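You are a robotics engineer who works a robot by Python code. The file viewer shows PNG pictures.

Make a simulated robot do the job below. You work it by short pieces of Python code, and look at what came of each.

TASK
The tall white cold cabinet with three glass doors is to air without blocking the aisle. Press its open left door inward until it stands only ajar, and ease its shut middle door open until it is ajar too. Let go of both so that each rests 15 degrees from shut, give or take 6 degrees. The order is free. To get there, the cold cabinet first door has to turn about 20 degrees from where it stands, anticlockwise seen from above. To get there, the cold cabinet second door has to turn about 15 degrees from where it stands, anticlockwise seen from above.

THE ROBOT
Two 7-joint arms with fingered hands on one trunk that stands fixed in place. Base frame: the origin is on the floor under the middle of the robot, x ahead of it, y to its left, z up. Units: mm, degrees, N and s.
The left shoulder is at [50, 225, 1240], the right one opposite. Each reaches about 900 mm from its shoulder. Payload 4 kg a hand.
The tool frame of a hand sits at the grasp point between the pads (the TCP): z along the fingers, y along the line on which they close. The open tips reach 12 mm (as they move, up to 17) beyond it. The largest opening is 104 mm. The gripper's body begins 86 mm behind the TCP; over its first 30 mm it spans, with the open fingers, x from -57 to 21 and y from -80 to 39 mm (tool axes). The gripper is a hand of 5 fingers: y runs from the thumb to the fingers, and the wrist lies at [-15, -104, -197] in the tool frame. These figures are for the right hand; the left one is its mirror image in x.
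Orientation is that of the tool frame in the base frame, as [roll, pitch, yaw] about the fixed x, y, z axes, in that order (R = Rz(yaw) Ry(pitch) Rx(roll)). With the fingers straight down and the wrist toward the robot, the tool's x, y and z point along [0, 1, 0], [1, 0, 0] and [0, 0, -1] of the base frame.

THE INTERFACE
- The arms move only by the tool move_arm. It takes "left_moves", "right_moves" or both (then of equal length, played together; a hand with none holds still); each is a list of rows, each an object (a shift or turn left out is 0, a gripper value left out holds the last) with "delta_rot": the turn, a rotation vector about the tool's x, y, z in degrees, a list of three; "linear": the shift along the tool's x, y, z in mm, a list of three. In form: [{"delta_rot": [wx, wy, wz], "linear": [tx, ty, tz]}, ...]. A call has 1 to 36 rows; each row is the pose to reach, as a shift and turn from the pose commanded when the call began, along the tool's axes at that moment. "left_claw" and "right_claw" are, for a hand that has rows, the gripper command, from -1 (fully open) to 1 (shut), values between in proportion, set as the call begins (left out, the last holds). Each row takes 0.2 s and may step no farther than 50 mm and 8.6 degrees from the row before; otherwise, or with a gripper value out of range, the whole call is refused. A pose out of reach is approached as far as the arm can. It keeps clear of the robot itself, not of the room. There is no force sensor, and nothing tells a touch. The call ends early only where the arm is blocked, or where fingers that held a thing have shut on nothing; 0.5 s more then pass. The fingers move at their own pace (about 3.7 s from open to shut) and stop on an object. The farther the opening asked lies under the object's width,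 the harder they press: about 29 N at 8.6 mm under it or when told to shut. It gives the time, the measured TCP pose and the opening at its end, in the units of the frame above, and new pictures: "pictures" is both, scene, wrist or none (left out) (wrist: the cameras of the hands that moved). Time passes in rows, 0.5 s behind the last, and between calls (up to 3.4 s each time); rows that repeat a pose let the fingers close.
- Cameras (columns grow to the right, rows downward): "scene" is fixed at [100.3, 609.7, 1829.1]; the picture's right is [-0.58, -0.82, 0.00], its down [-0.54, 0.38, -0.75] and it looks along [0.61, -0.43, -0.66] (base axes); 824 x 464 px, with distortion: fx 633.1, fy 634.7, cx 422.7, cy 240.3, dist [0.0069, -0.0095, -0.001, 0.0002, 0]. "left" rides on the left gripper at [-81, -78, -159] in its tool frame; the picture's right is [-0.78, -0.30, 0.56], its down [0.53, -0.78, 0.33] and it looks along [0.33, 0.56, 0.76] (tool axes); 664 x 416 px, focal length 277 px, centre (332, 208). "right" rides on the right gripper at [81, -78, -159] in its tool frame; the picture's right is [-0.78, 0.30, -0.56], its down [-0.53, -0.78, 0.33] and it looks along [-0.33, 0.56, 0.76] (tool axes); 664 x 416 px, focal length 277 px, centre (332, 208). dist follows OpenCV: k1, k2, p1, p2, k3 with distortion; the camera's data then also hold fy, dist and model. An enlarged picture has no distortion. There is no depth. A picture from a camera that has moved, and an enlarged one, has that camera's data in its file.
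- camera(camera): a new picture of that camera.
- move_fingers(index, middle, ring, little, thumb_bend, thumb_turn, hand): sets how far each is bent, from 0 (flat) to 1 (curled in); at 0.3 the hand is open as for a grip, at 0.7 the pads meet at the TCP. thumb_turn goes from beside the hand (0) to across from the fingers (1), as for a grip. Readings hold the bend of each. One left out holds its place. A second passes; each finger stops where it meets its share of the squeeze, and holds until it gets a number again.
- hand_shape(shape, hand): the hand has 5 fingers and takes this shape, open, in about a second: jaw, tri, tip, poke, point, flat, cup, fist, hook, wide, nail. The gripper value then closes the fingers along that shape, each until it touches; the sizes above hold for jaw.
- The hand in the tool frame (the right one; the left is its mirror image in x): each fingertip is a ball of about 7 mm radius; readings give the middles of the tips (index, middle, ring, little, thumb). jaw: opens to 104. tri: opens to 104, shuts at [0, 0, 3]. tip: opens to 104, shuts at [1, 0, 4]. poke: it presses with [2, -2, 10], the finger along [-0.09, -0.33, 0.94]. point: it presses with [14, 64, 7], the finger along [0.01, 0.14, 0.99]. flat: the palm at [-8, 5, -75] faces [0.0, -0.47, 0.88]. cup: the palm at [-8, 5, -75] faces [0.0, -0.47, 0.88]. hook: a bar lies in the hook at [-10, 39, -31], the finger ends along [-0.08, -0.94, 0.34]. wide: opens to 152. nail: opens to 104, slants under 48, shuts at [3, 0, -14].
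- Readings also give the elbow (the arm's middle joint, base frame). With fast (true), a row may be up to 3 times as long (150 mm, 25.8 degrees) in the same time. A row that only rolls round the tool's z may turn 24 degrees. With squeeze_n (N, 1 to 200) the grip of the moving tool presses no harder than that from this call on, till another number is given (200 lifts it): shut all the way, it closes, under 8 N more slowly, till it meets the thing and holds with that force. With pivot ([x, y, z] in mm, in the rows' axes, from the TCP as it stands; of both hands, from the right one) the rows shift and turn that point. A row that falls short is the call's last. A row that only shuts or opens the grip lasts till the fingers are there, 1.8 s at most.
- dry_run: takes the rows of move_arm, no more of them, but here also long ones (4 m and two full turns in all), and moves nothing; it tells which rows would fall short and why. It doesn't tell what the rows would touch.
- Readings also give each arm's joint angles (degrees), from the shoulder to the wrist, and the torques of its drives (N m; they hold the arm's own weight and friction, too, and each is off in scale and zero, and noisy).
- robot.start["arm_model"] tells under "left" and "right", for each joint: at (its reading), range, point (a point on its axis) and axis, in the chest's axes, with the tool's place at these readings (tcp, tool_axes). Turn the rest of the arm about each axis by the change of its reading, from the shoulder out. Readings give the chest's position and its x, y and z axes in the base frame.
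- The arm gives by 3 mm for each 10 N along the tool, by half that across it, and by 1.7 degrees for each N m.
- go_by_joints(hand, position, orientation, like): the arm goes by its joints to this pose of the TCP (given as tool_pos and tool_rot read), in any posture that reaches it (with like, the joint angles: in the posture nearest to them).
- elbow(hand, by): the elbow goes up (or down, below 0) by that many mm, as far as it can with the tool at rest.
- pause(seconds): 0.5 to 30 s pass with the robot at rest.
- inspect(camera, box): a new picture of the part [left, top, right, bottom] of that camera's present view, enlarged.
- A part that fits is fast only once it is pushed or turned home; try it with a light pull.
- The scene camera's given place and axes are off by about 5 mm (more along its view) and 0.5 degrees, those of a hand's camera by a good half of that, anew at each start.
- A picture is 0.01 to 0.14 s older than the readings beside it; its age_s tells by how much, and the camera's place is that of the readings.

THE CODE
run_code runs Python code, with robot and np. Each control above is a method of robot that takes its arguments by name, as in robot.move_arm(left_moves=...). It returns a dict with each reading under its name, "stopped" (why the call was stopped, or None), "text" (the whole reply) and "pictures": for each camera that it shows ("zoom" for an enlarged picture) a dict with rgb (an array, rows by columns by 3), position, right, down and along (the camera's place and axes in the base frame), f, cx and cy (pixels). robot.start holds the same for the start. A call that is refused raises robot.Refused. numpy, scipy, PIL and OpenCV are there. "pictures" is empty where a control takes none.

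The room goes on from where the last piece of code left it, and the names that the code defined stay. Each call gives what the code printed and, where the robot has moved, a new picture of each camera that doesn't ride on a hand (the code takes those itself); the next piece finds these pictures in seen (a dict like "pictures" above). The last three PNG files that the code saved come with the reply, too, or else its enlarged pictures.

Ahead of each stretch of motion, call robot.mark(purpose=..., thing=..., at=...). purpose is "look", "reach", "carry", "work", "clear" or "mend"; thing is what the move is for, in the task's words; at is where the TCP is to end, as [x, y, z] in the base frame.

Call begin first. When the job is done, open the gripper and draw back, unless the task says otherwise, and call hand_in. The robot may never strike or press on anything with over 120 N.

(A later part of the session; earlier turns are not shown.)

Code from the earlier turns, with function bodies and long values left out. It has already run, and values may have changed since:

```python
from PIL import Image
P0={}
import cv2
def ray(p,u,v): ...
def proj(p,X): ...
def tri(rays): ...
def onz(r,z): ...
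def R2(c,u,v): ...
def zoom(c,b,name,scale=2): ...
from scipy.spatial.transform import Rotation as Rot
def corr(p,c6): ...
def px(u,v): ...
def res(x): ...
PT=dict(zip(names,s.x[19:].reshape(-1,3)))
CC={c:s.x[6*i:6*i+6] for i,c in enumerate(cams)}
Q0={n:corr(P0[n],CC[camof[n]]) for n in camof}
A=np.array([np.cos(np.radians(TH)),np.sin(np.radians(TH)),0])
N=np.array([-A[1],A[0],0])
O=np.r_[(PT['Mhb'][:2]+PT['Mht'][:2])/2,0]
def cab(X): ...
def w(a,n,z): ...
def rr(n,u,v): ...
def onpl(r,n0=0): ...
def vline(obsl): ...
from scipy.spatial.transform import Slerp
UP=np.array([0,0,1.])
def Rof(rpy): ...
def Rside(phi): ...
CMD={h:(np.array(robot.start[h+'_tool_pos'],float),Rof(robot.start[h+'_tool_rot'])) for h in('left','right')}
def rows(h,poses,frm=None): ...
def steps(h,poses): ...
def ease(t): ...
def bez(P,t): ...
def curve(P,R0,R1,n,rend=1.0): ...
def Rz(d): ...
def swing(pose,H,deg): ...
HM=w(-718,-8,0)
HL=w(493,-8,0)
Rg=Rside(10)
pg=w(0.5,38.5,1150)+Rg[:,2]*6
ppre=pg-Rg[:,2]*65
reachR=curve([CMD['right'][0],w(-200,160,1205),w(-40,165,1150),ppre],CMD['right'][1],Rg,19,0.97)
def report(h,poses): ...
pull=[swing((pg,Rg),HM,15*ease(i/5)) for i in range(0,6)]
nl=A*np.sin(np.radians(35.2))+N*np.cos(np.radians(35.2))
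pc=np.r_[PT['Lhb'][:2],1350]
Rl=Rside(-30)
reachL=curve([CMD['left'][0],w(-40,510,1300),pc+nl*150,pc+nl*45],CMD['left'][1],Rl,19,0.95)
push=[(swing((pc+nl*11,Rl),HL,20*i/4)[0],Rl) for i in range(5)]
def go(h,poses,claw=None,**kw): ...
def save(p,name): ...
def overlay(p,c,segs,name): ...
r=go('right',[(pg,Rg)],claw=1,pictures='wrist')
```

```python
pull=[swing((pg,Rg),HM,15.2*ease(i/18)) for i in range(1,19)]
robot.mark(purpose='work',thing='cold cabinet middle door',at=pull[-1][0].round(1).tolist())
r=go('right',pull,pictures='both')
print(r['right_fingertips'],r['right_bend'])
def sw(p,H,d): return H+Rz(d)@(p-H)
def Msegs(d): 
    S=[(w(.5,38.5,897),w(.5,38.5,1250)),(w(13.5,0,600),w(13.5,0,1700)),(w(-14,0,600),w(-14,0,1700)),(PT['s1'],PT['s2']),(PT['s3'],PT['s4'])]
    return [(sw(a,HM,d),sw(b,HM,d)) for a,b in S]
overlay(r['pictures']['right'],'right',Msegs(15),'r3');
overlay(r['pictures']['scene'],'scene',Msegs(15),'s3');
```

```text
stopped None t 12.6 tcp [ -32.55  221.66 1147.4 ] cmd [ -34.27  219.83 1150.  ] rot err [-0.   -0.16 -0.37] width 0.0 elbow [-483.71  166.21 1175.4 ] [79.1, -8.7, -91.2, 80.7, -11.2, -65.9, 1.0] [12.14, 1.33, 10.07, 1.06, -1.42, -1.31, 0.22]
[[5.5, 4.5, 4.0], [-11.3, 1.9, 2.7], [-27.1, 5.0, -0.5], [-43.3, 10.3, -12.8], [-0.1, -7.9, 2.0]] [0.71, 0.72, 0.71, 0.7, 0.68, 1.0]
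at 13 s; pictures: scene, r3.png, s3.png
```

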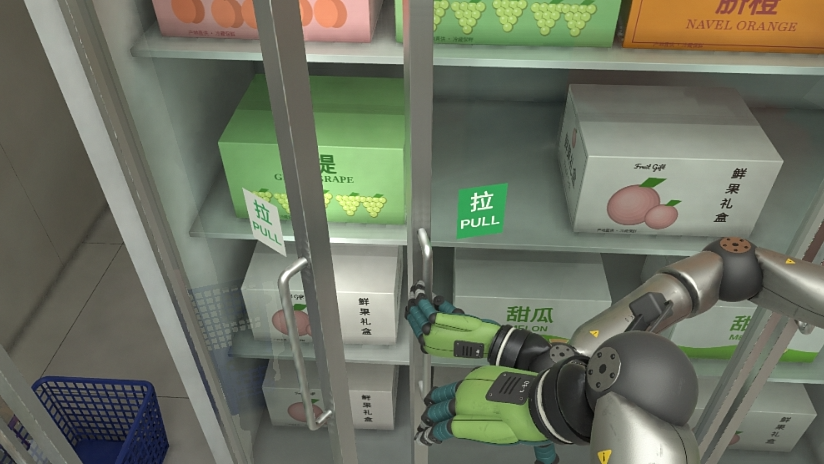

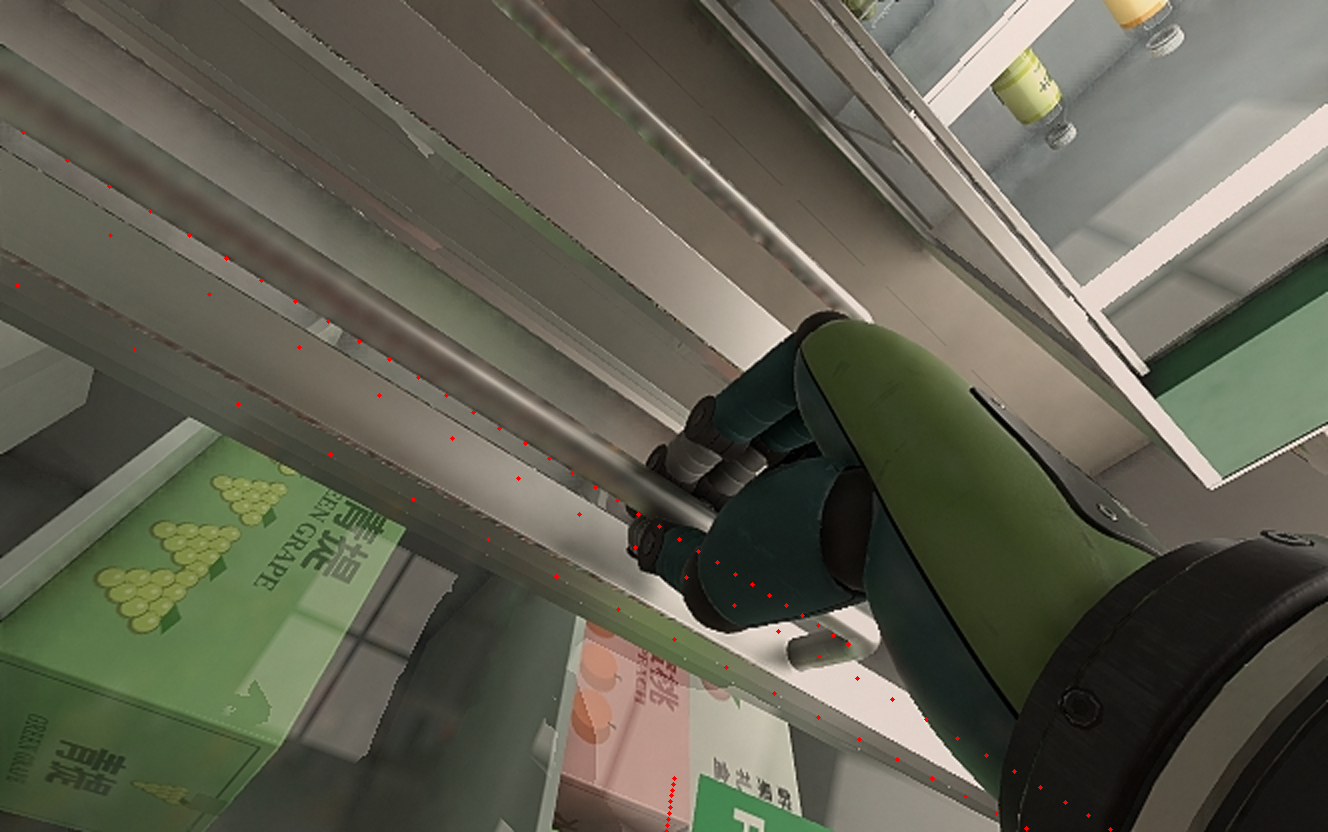

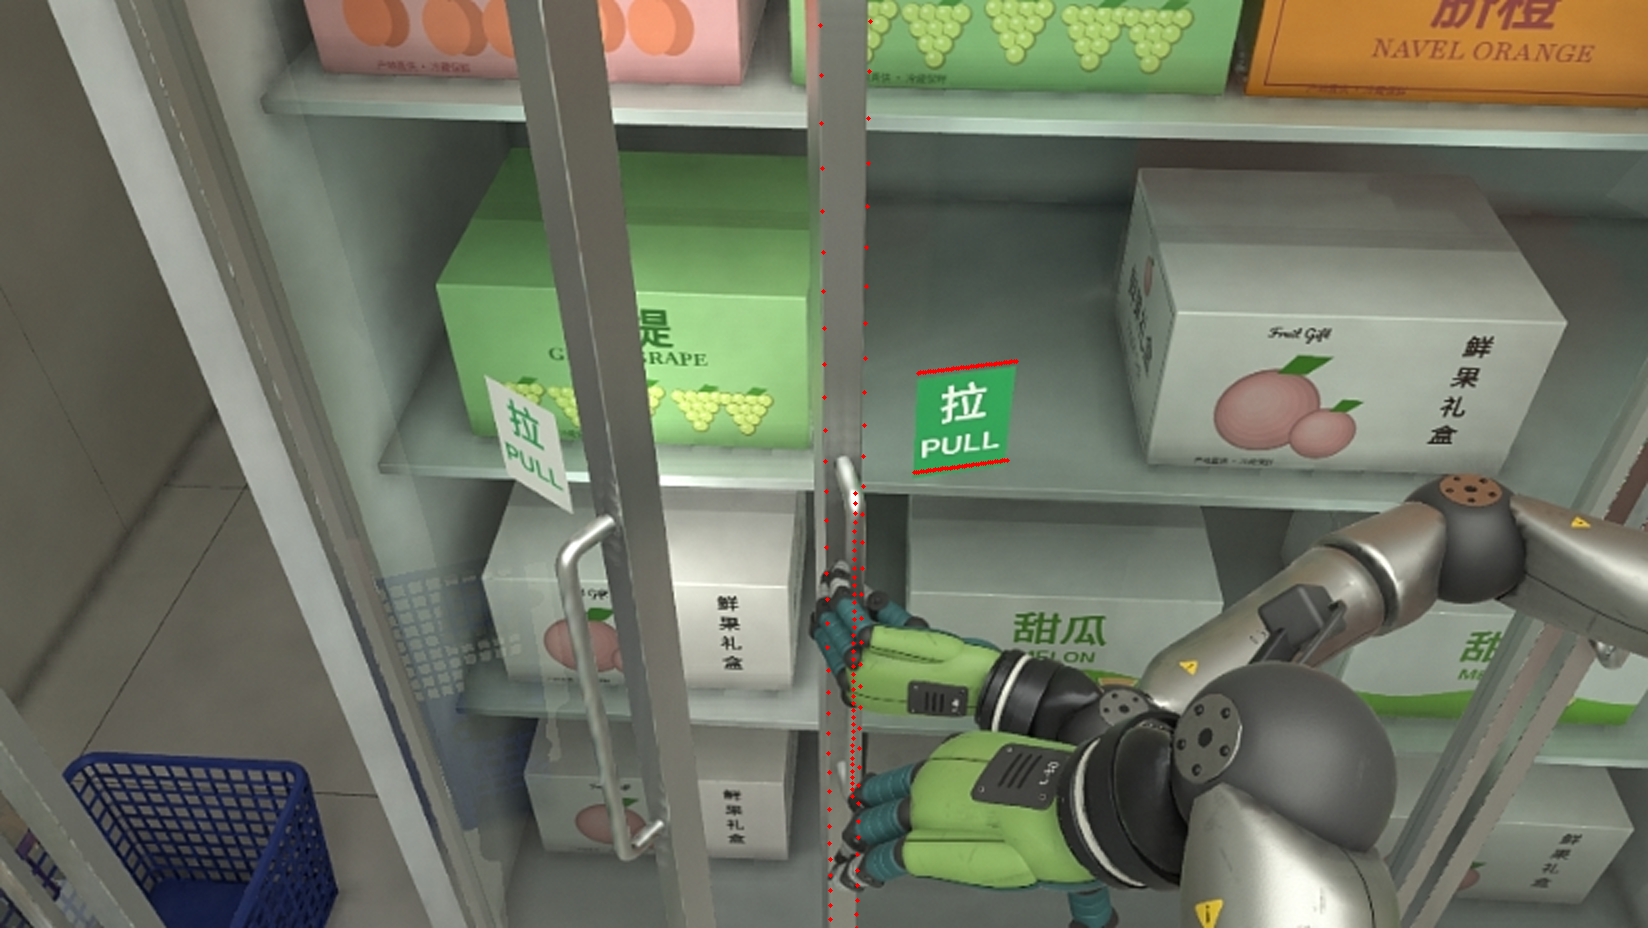

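```python
p1,R1=CMD['right']
pend=w(-125,325,1130)
back=[(p1,R1)]*5+curve([p1,p1-R1[:,2]*70,pend],R1,R1,10)
print(robot.dry_run(right_moves=rows('right',back))['text'])
robot.mark(purpose='clear',thing='handle of the cold cabinet middle door',at=pend.round(1).tolist())
r=go('right',back,claw=-1,pictures='scene')
overlay(r['pictures']['scene'],'scene',Msegs(15)+[(w(126,260.2,1300),w(126,260.2,1400))],'s4');
```

```text
every row is in reach
right fingertips at the last pose, as now bent (base frame): [[491.0, 229.0, 1122.0], [490.0, 227.0, 1139.0], [488.0, 231.0, 1155.0], [477.0, 238.0, 1171.0], [487.0, 218.0, 1128.0]]
stopped None t 18.1 tcp [-124.03  323.07 1128.9 ] cmd [-125.  325. 1130.] rot err [ 0.1  -0.04  0.09] width 97.5 elbow [-490.02  187.37 1120.6 ] [69.7, -9.8, -92.3, 101.4, -19.2, -87.1, -5.0] [10.49, -2.59, 9.28, 2.26, -1.64, 0.09, -0.03]
at 18 s; pictures: scene, s4.png
```

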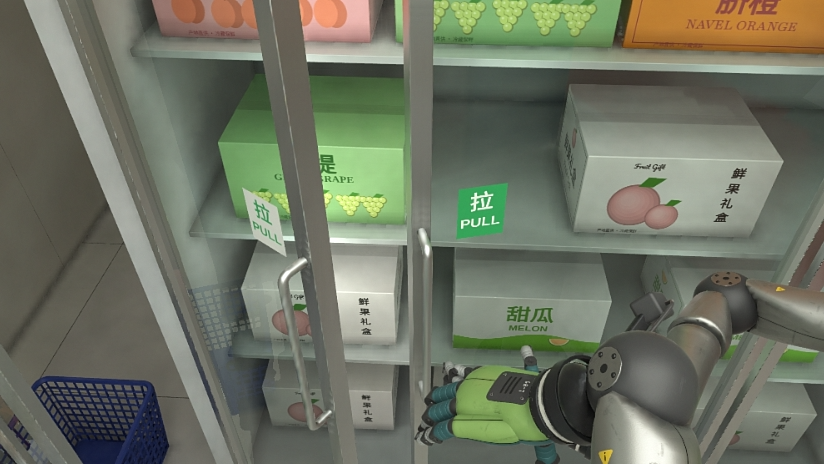

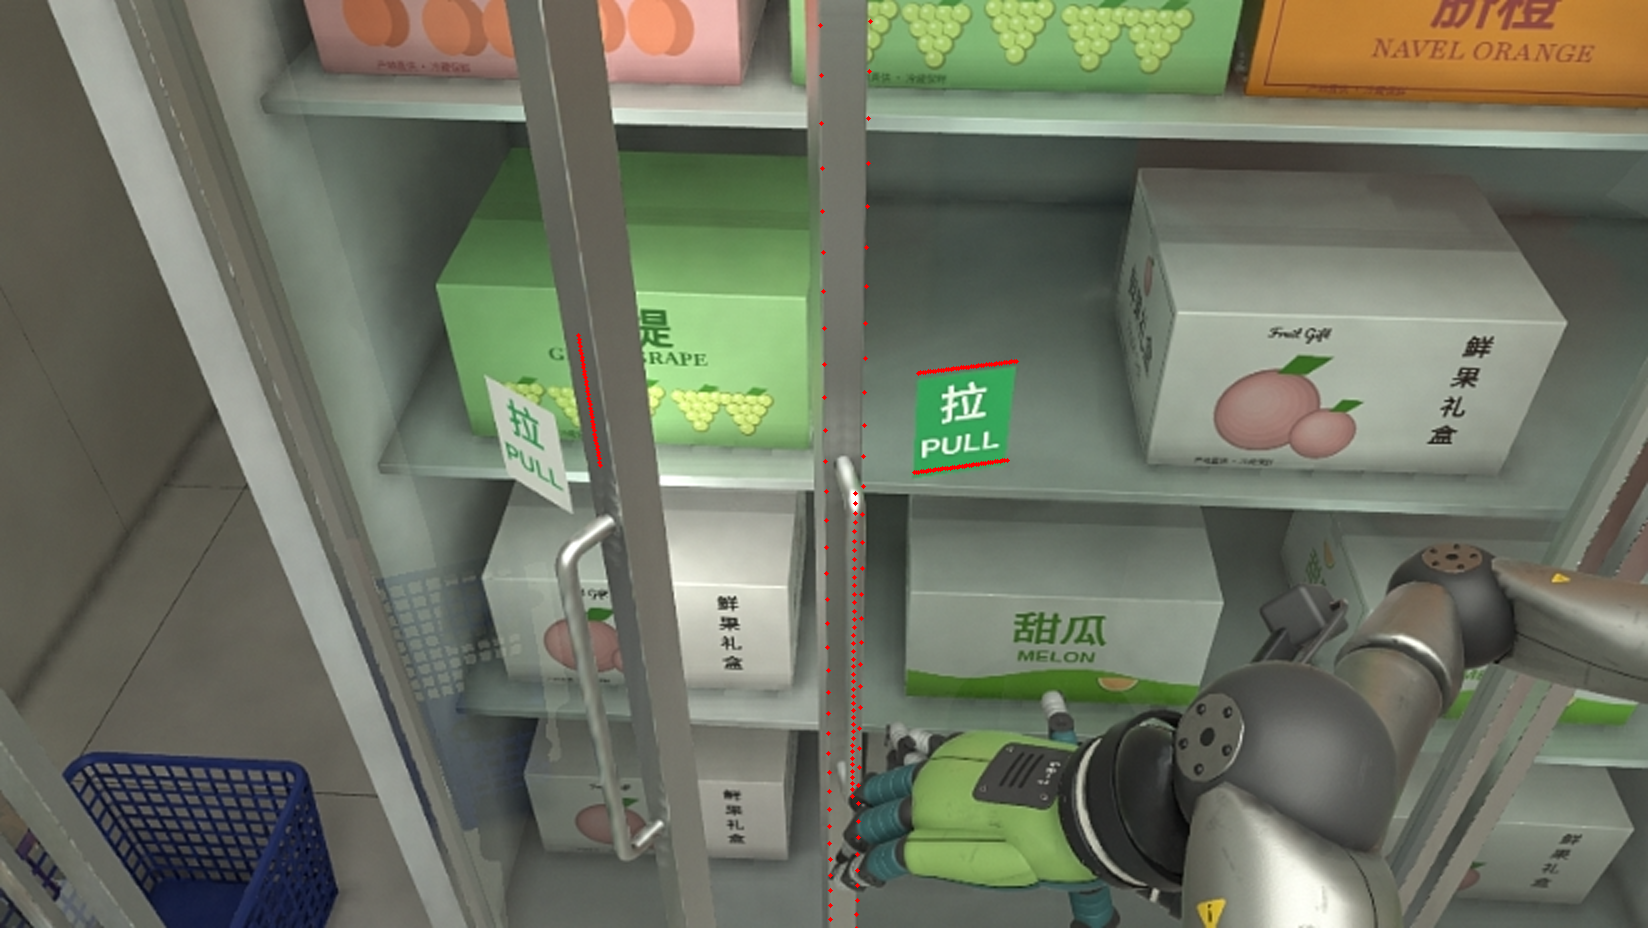

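```python
HL=w(494,-3,0)
tl=np.cross(nl,UP) # along the door toward its hinge
pc=w(126,260.2,1350)-tl*2
reachL=curve([CMD['left'][0],w(-30,490,1305),pc+nl*140,pc+nl*30],CMD['left'][1],Rl,20,0.92)
print(steps('left',reachL),cab(O+tl))
print(robot.dry_run(left_moves=rows('left',reachL))['text'])
robot.mark(purpose='reach',thing='frame of the cold cabinet left door',at=reachL[-1][0].round(1).tolist())
r=go('left',reachL,claw=1,pictures='both')
print(r['left_fingertips'])
def Lsegs(d):
    S=[(w(149.3,293,897),w(149.3,293,1250)),(w(115.2,268.1,600),w(115.2,268.1,1700)),(w(137.4,252.4,600),w(137.4,252.4,1700)),(w(221.5,177.4,1305),w(163.8,218.2,1305)),(w(221.5,177.4,1215),w(163.8,218.2,1215))]
    return [(sw(a,HL,d),sw(b,HL,d)) for a,b in S]
overlay(robot.camera(camera='left')['pictures']['left'],'left',Lsegs(0),'l5');
```

```text
(np.float64(35.349627693897546), np.float64(7.330352327543568)) [ 0.82 -0.58  0.  ]
every row is in reach
left fingertips at the last pose, as now bent (base frame): [[736.0, 428.0, 1358.0], [738.0, 427.0, 1341.0], [737.0, 431.0, 1324.0], [727.0, 448.0, 1309.0], [627.0, 385.0, 1352.0]]
stopped None t 24.8 tcp [ 139.7   284.94 1351.7 ] cmd [ 141.66  285.87 1350.  ] rot err [-0.   -0.19 -0.06] width 0.1 elbow [ -63.75  658.98 1132.3 ] [58.1, 47.4, -5.0, 71.6, 94.5, -57.7, 51.2] [16.32, 7.29, 5.35, 4.3, 0.69, 1.01, -0.17]
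[[-6.9, 4.1, 4.1], [11.9, 1.2, 3.0], [26.9, 4.2, 0.1], [42.7, 5.0, -11.9], [0.6, -3.5, 2.3]]
at 25 s; pictures: scene, l5.png
```

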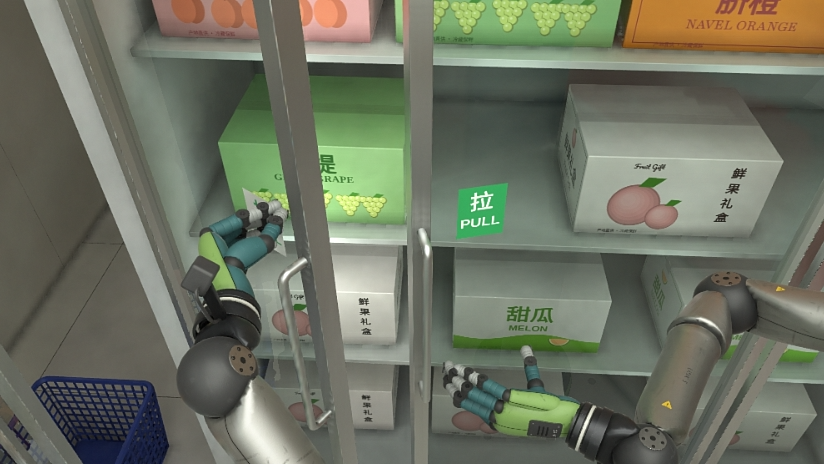

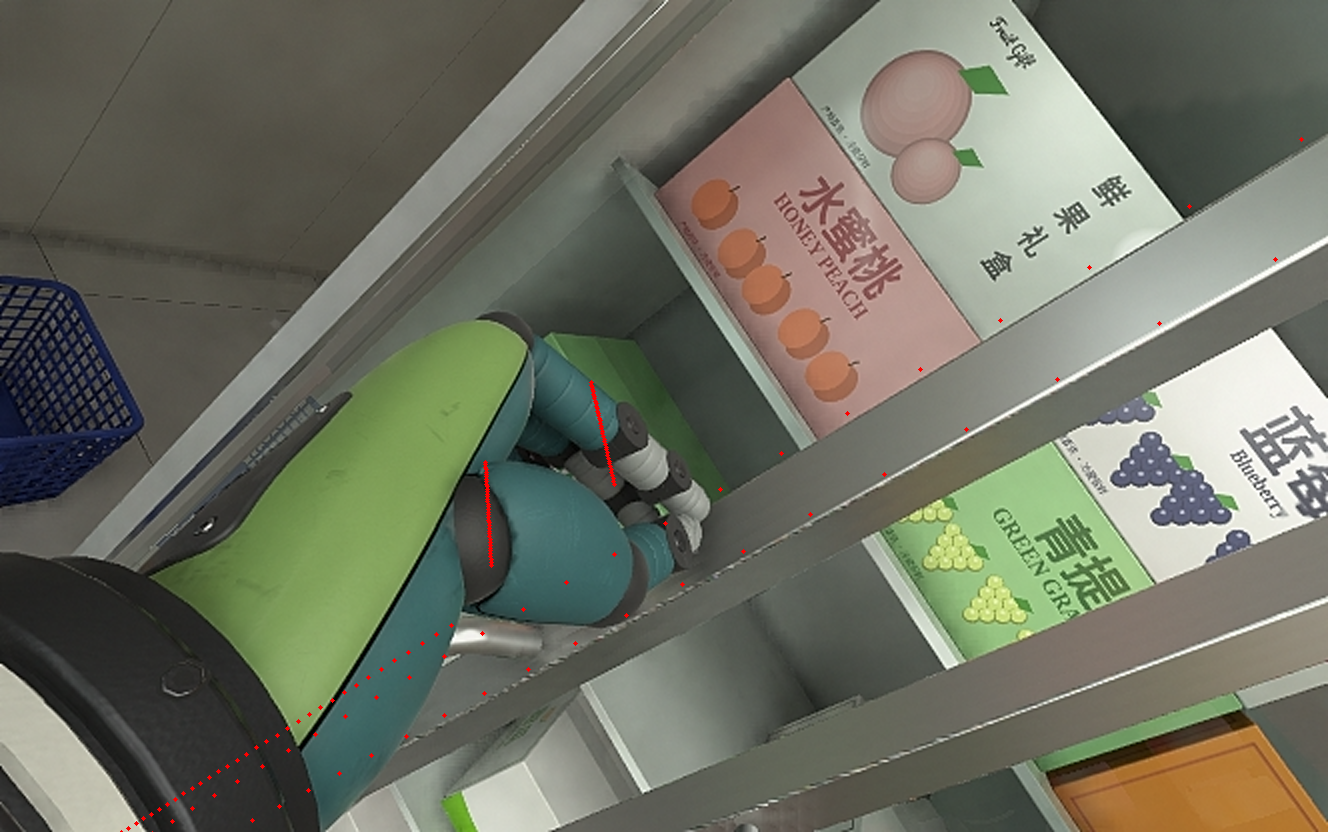

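```python
pt=pc+nl*11+tl*1
Rr=np.linalg.norm((pt-HL)[:2]); D=np.radians(20)*Rr
p0=CMD['left'][0]
push=[]
n=24
for i in range(1,n+1):
    sd=ease(i/n)*(D+19)
    push.append((p0+(pt-p0)*sd/19 if sd<19 else sw(pt,HL,np.degrees((sd-19)/Rr)),Rl))
print(robot.dry_run(left_moves=rows('left',push))['text'])
S=np.array([50,225,1240.])
def circ(W):
    d=np.linalg.norm(W-S);u=(W-S)/d;l=(350.6**2-330.6**2+d*d)/(2*d);rad=np.sqrt(350.6**2-l*l)
    e1=-UP+u*u[2];e1/=np.linalg.norm(e1);return S+u*l,rad,e1,np.cross(u,e1)
c,rad,e1,e2=circ(p0+Rl@[15,-104,-197]);E=np.array(r['left_elbow'])-c;sw0=np.degrees(np.arctan2(E@e2,E@e1));print('swivel',sw0)
pr,Rr_=CMD['right']
hp=[pr+Rr_@q for q in [[x,y,z] for x in(-58,-20,24) for y,z in[(74,5),(70,-30),(55,-65),(39,-90),(20,-116),(-30,-160)]]]
def sd_(P,a,b): t=np.clip((P-a)@(b-a)/((b-a)@(b-a)),0,1);return np.linalg.norm(P-a-t*(b-a))
for p,_ in push[11::6]:
    W=p+Rl@[15,-104,-197];c,rad,e1,e2=circ(W)
    for dsw in(-20,-10,0,10,20):
        a=np.radians(sw0+dsw);E=c+rad*(np.cos(a)*e1+np.sin(a)*e2)
        print(dsw,cab(E).round(),round(min(sd_(P,E,W) for P in hp)),round(sd_(pr+Rr_@[-15,-104,-197],S,E)))
```

```text
every row is in reach
left fingertips at the last pose, as now bent (base frame): [[758.0, 246.0, 1358.0], [756.0, 246.0, 1341.0], [757.0, 249.0, 1325.0], [754.0, 261.0, 1309.0], [749.0, 244.0, 1352.0]]
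swivel 28.199419095747306
-20 [ -95.  556. 1100.] 131 164
-10 [ -82.  587. 1107.] 152 181
0 [ -71.  616. 1120.] 170 196
10 [ -62.  643. 1139.] 186 209
20 [ -55.  667. 1162.] 200 219
-20 [-108.  523. 1102.] 88 145
-10 [ -92.  551. 1110.] 109 163
0 [ -78.  579. 1123.] 128 180
10 [ -66.  604. 1141.] 144 194
20 [ -57.  627. 1163.] 158 206
-20 [-114.  507. 1107.] 70 136
-10 [ -97.  534. 1114.] 90 154
0 [ -82.  560. 1127.] 109 171
10 [ -69.  585. 1145.] 125 186
20 [ -59.  606. 1167.] 140 199
at 27 s; pictures: scene
```

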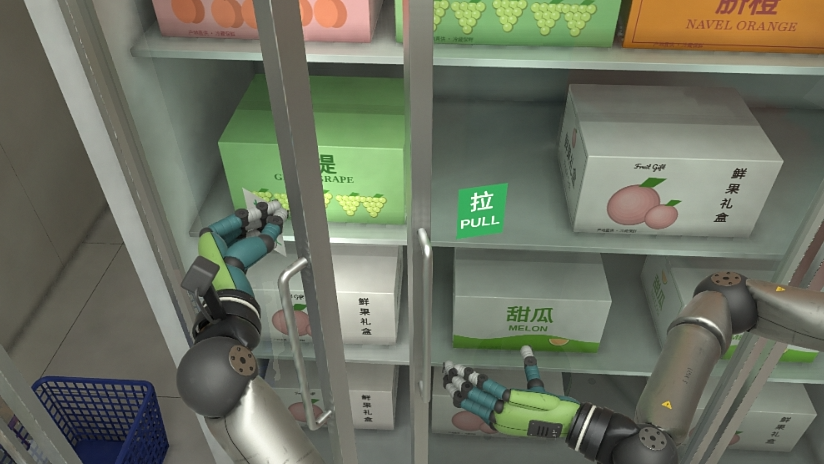

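```python
robot.mark(purpose='work',thing='cold cabinet left door',at=push[-1][0].round(1).tolist())
r=go('left',push,pictures='both')
print(r['left_fingertips'])
overlay(robot.camera(camera='left')['pictures']['left'],'left',Lsegs(20),'l6');
overlay(robot.camera(camera='scene')['pictures']['scene'],'scene',Lsegs(20)+Msegs(15),'s6');
```

```text
stopped None t 32.5 tcp [  57.68  130.36 1351.4 ] cmd [  60.09  129.34 1350.  ] rot err [-0.   -0.19 -0.06] width 0.1 elbow [ -76.87  569.6  1133.2 ] [64.8, 33.8, -18.7, 74.0, 76.7, -46.0, 65.2] [18.71, 3.92, 5.58, 4.49, 0.48, 1.2, -0.13]
[[-7.7, -0.5, 1.8], [12.1, 0.7, 2.6], [26.9, 4.2, 0.1], [42.7, 5.0, -11.9], [1.5, 9.5, -5.2]]
at 33 s; pictures: scene, l6.png, s6.png
```

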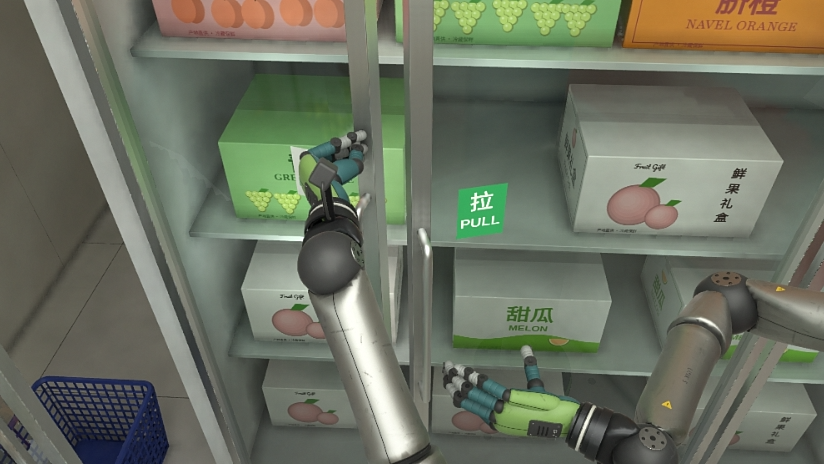

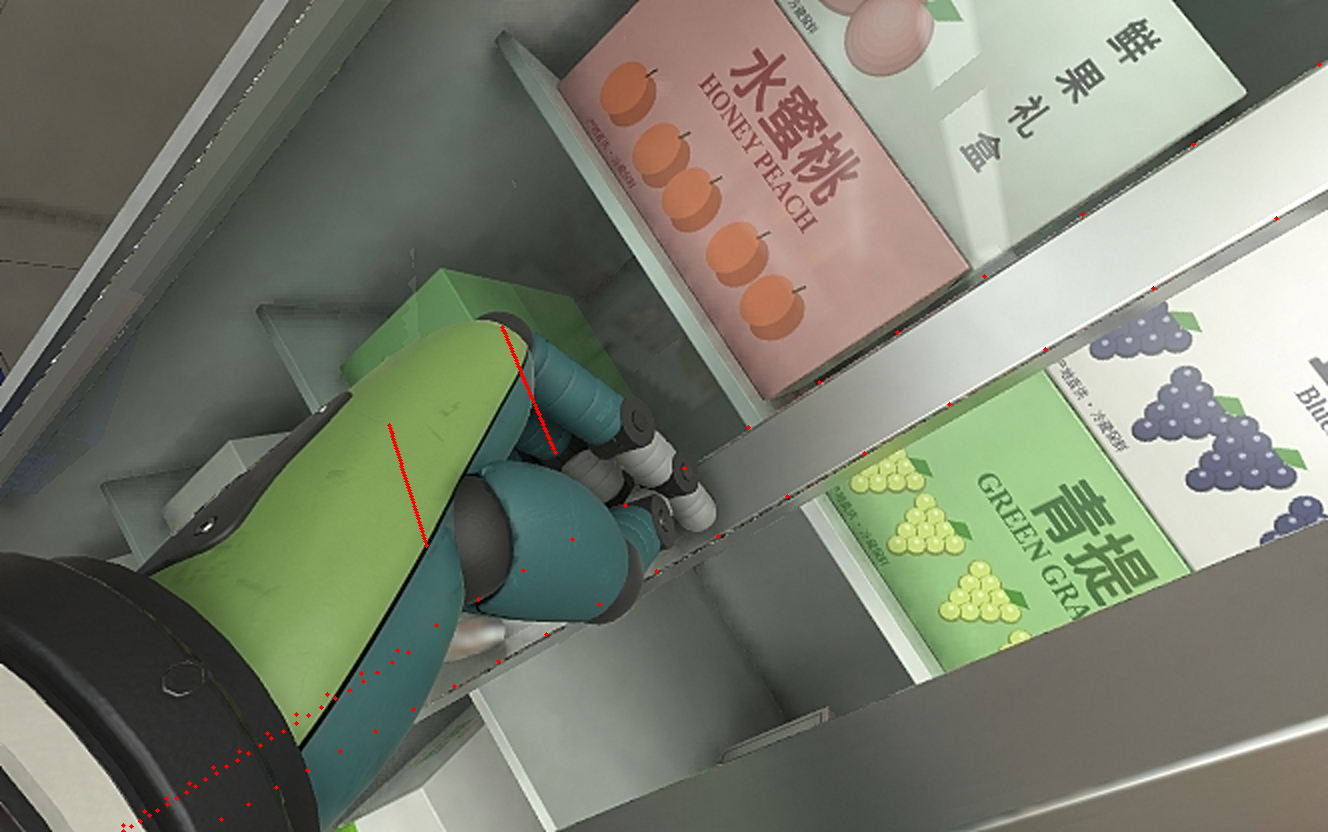

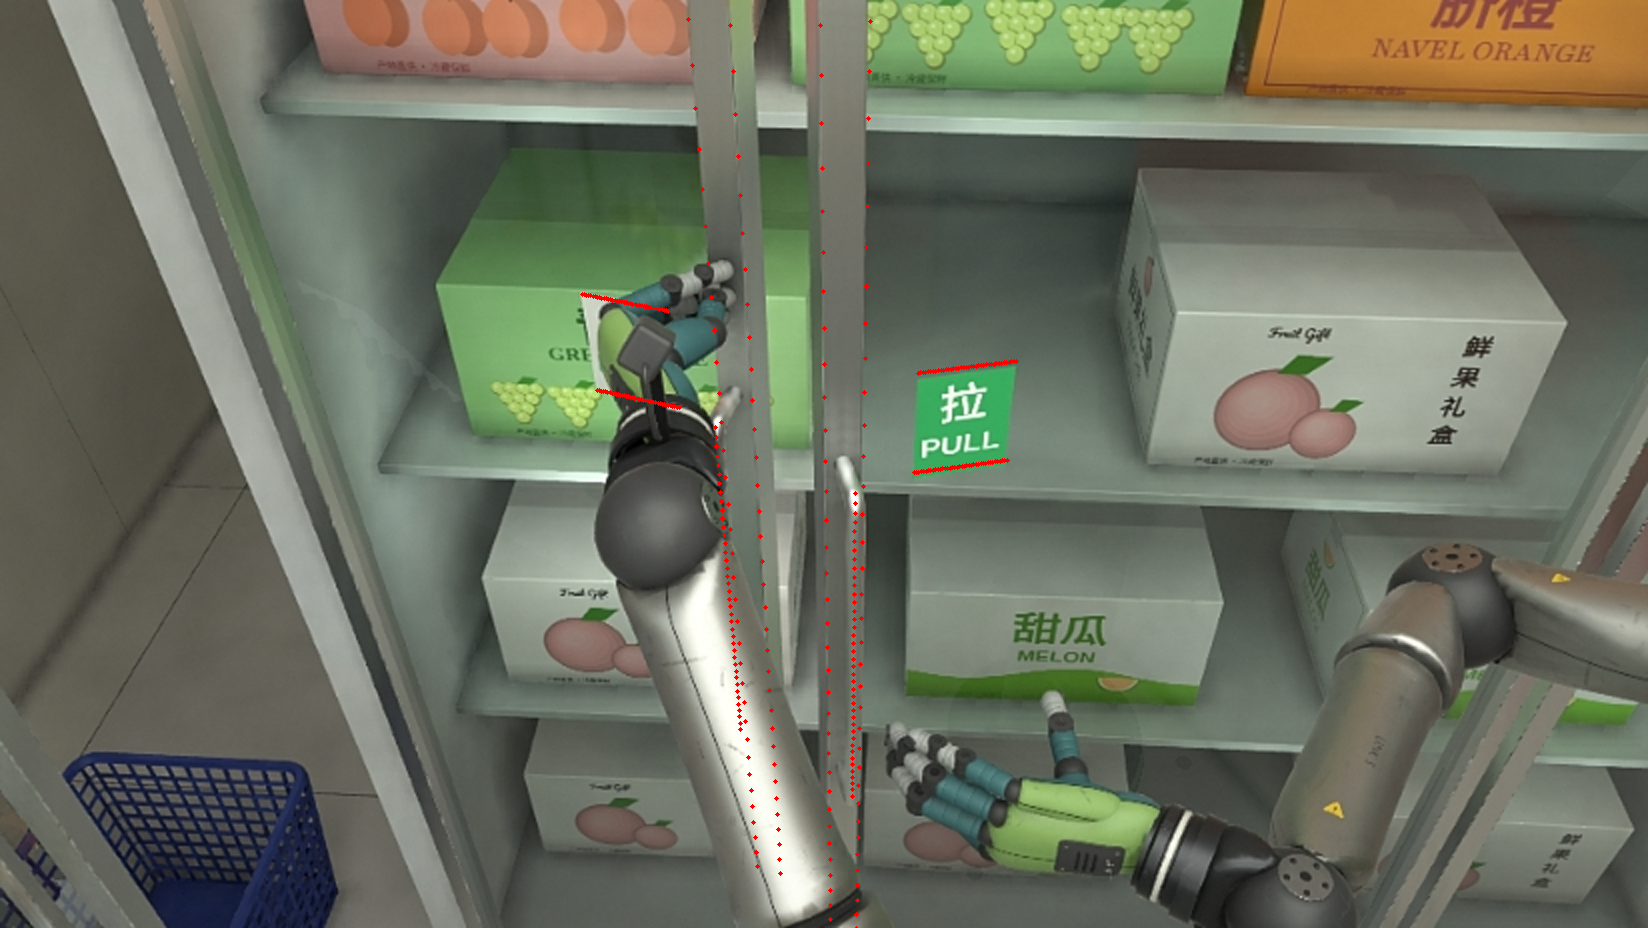

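```python
p1,R1=CMD['left']
pend=p1-R1[:,2]*200
robot.mark(purpose='clear',thing='cold cabinet left door',at=pend.round(1).tolist())
r=go('left',curve([p1,pend],R1,R1,12),claw=-1)
zoom('scene',[270,120,530,270],'fin')
overlay(robot.camera(camera='scene')['pictures']['scene'],'scene',Lsegs(20)+Msegs(15),'s7');
```

```text
stopped None t 36.1 tcp [ 158.54  303.2  1351.5 ] cmd [ 160.09  302.55 1350.  ] rot err [-0.   -0.19 -0.06] width 94.2 elbow [ -59.19  659.66 1137.1 ] [59.6, 48.2, -4.4, 67.2, 96.7, -60.0, 47.4] [16.2, 7.1, 5.1, 4.59, 0.77, 0.91, -0.18]
at 37 s; pictures: scene, fin.png, s7.png
```

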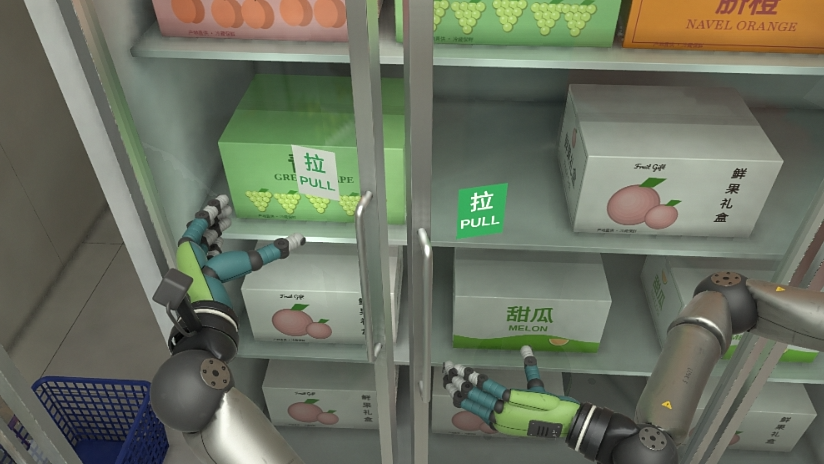

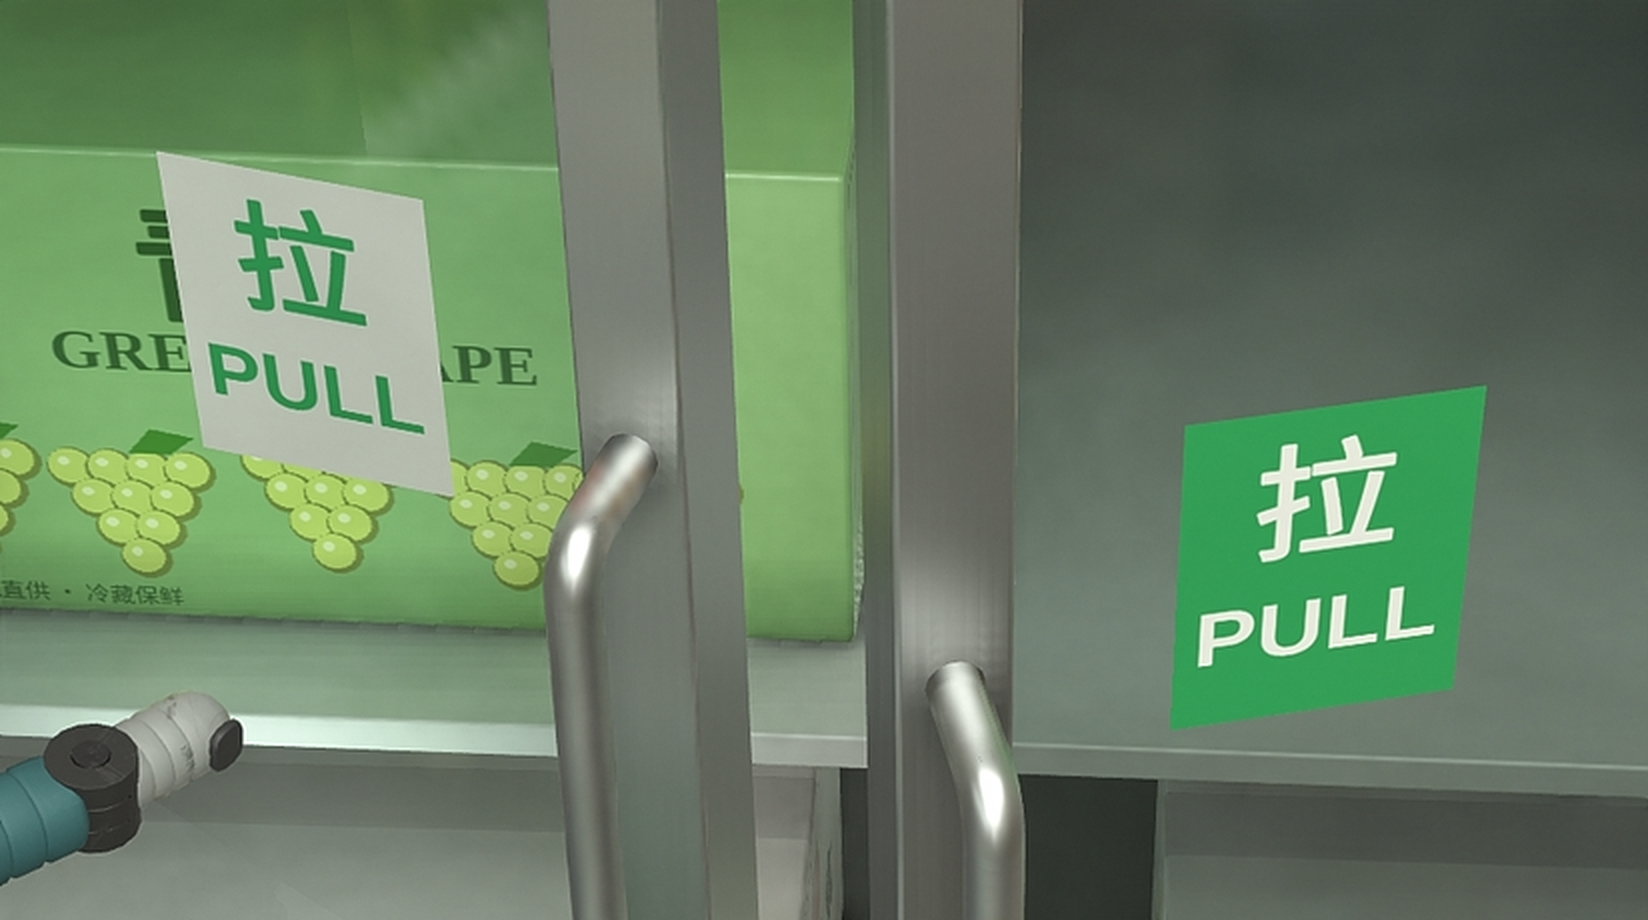

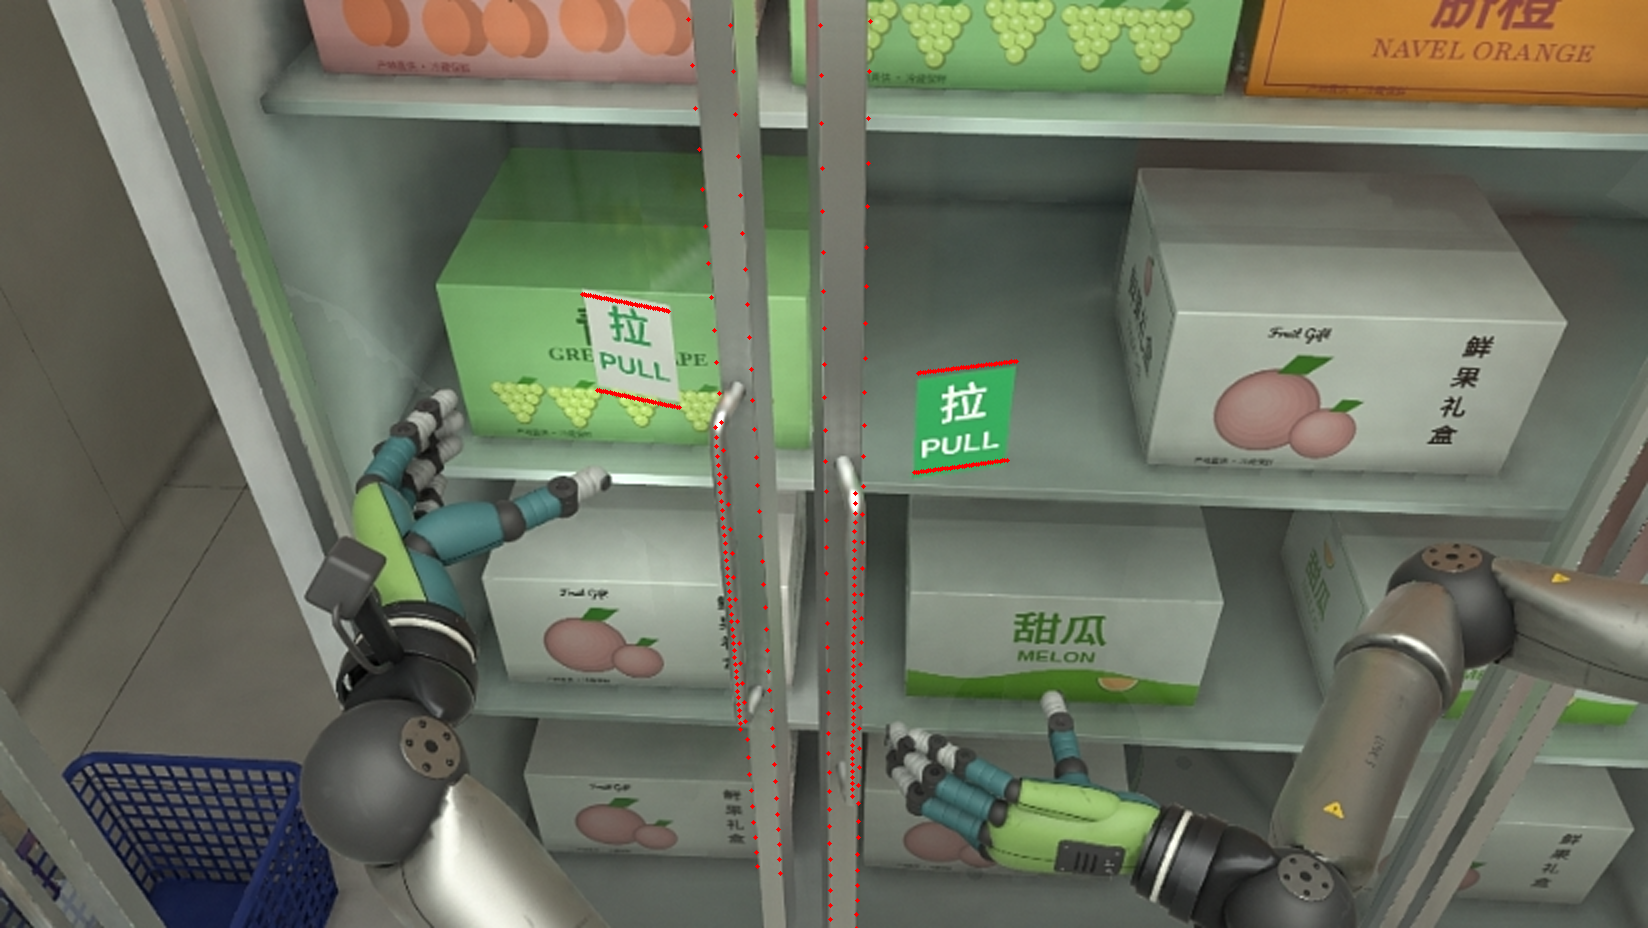

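```python
Q0['fin']=corr(P0['fin'],CC['scene'])
for nm,H,pts in [('left',HL,[(157,151),(422,200),(454,496),(204,446)]),('middle',HM,[(1185,426),(1487,386),(1452,688),(1170,729)])]:
    X=np.array([cab(onz(rr('fin',*p),z)) for p,z in zip(pts,[1304.5,1304.5,1214.5,1214.5])])
    d=(X[1]-X[0]+X[2]-X[3]); c=X.mean(0)-cab(H); rad=np.hypot(c[0],c[1])
    print(nm,'by direction',np.degrees(np.arctan2(abs(d[1]),abs(d[0]))),'by place',np.degrees(np.arcsin(c[1]/rad)-np.arcsin((-14-cab(H)[1])/rad)))
```

```text
left by direction 14.37721343077754 by place 14.40604834693228
middle by direction 15.485940852399356 by place 15.580247767392208
at 37 s; pictures: none, as the robot has not moved
```

Request:
hand_in()

```text
Handed in.
```

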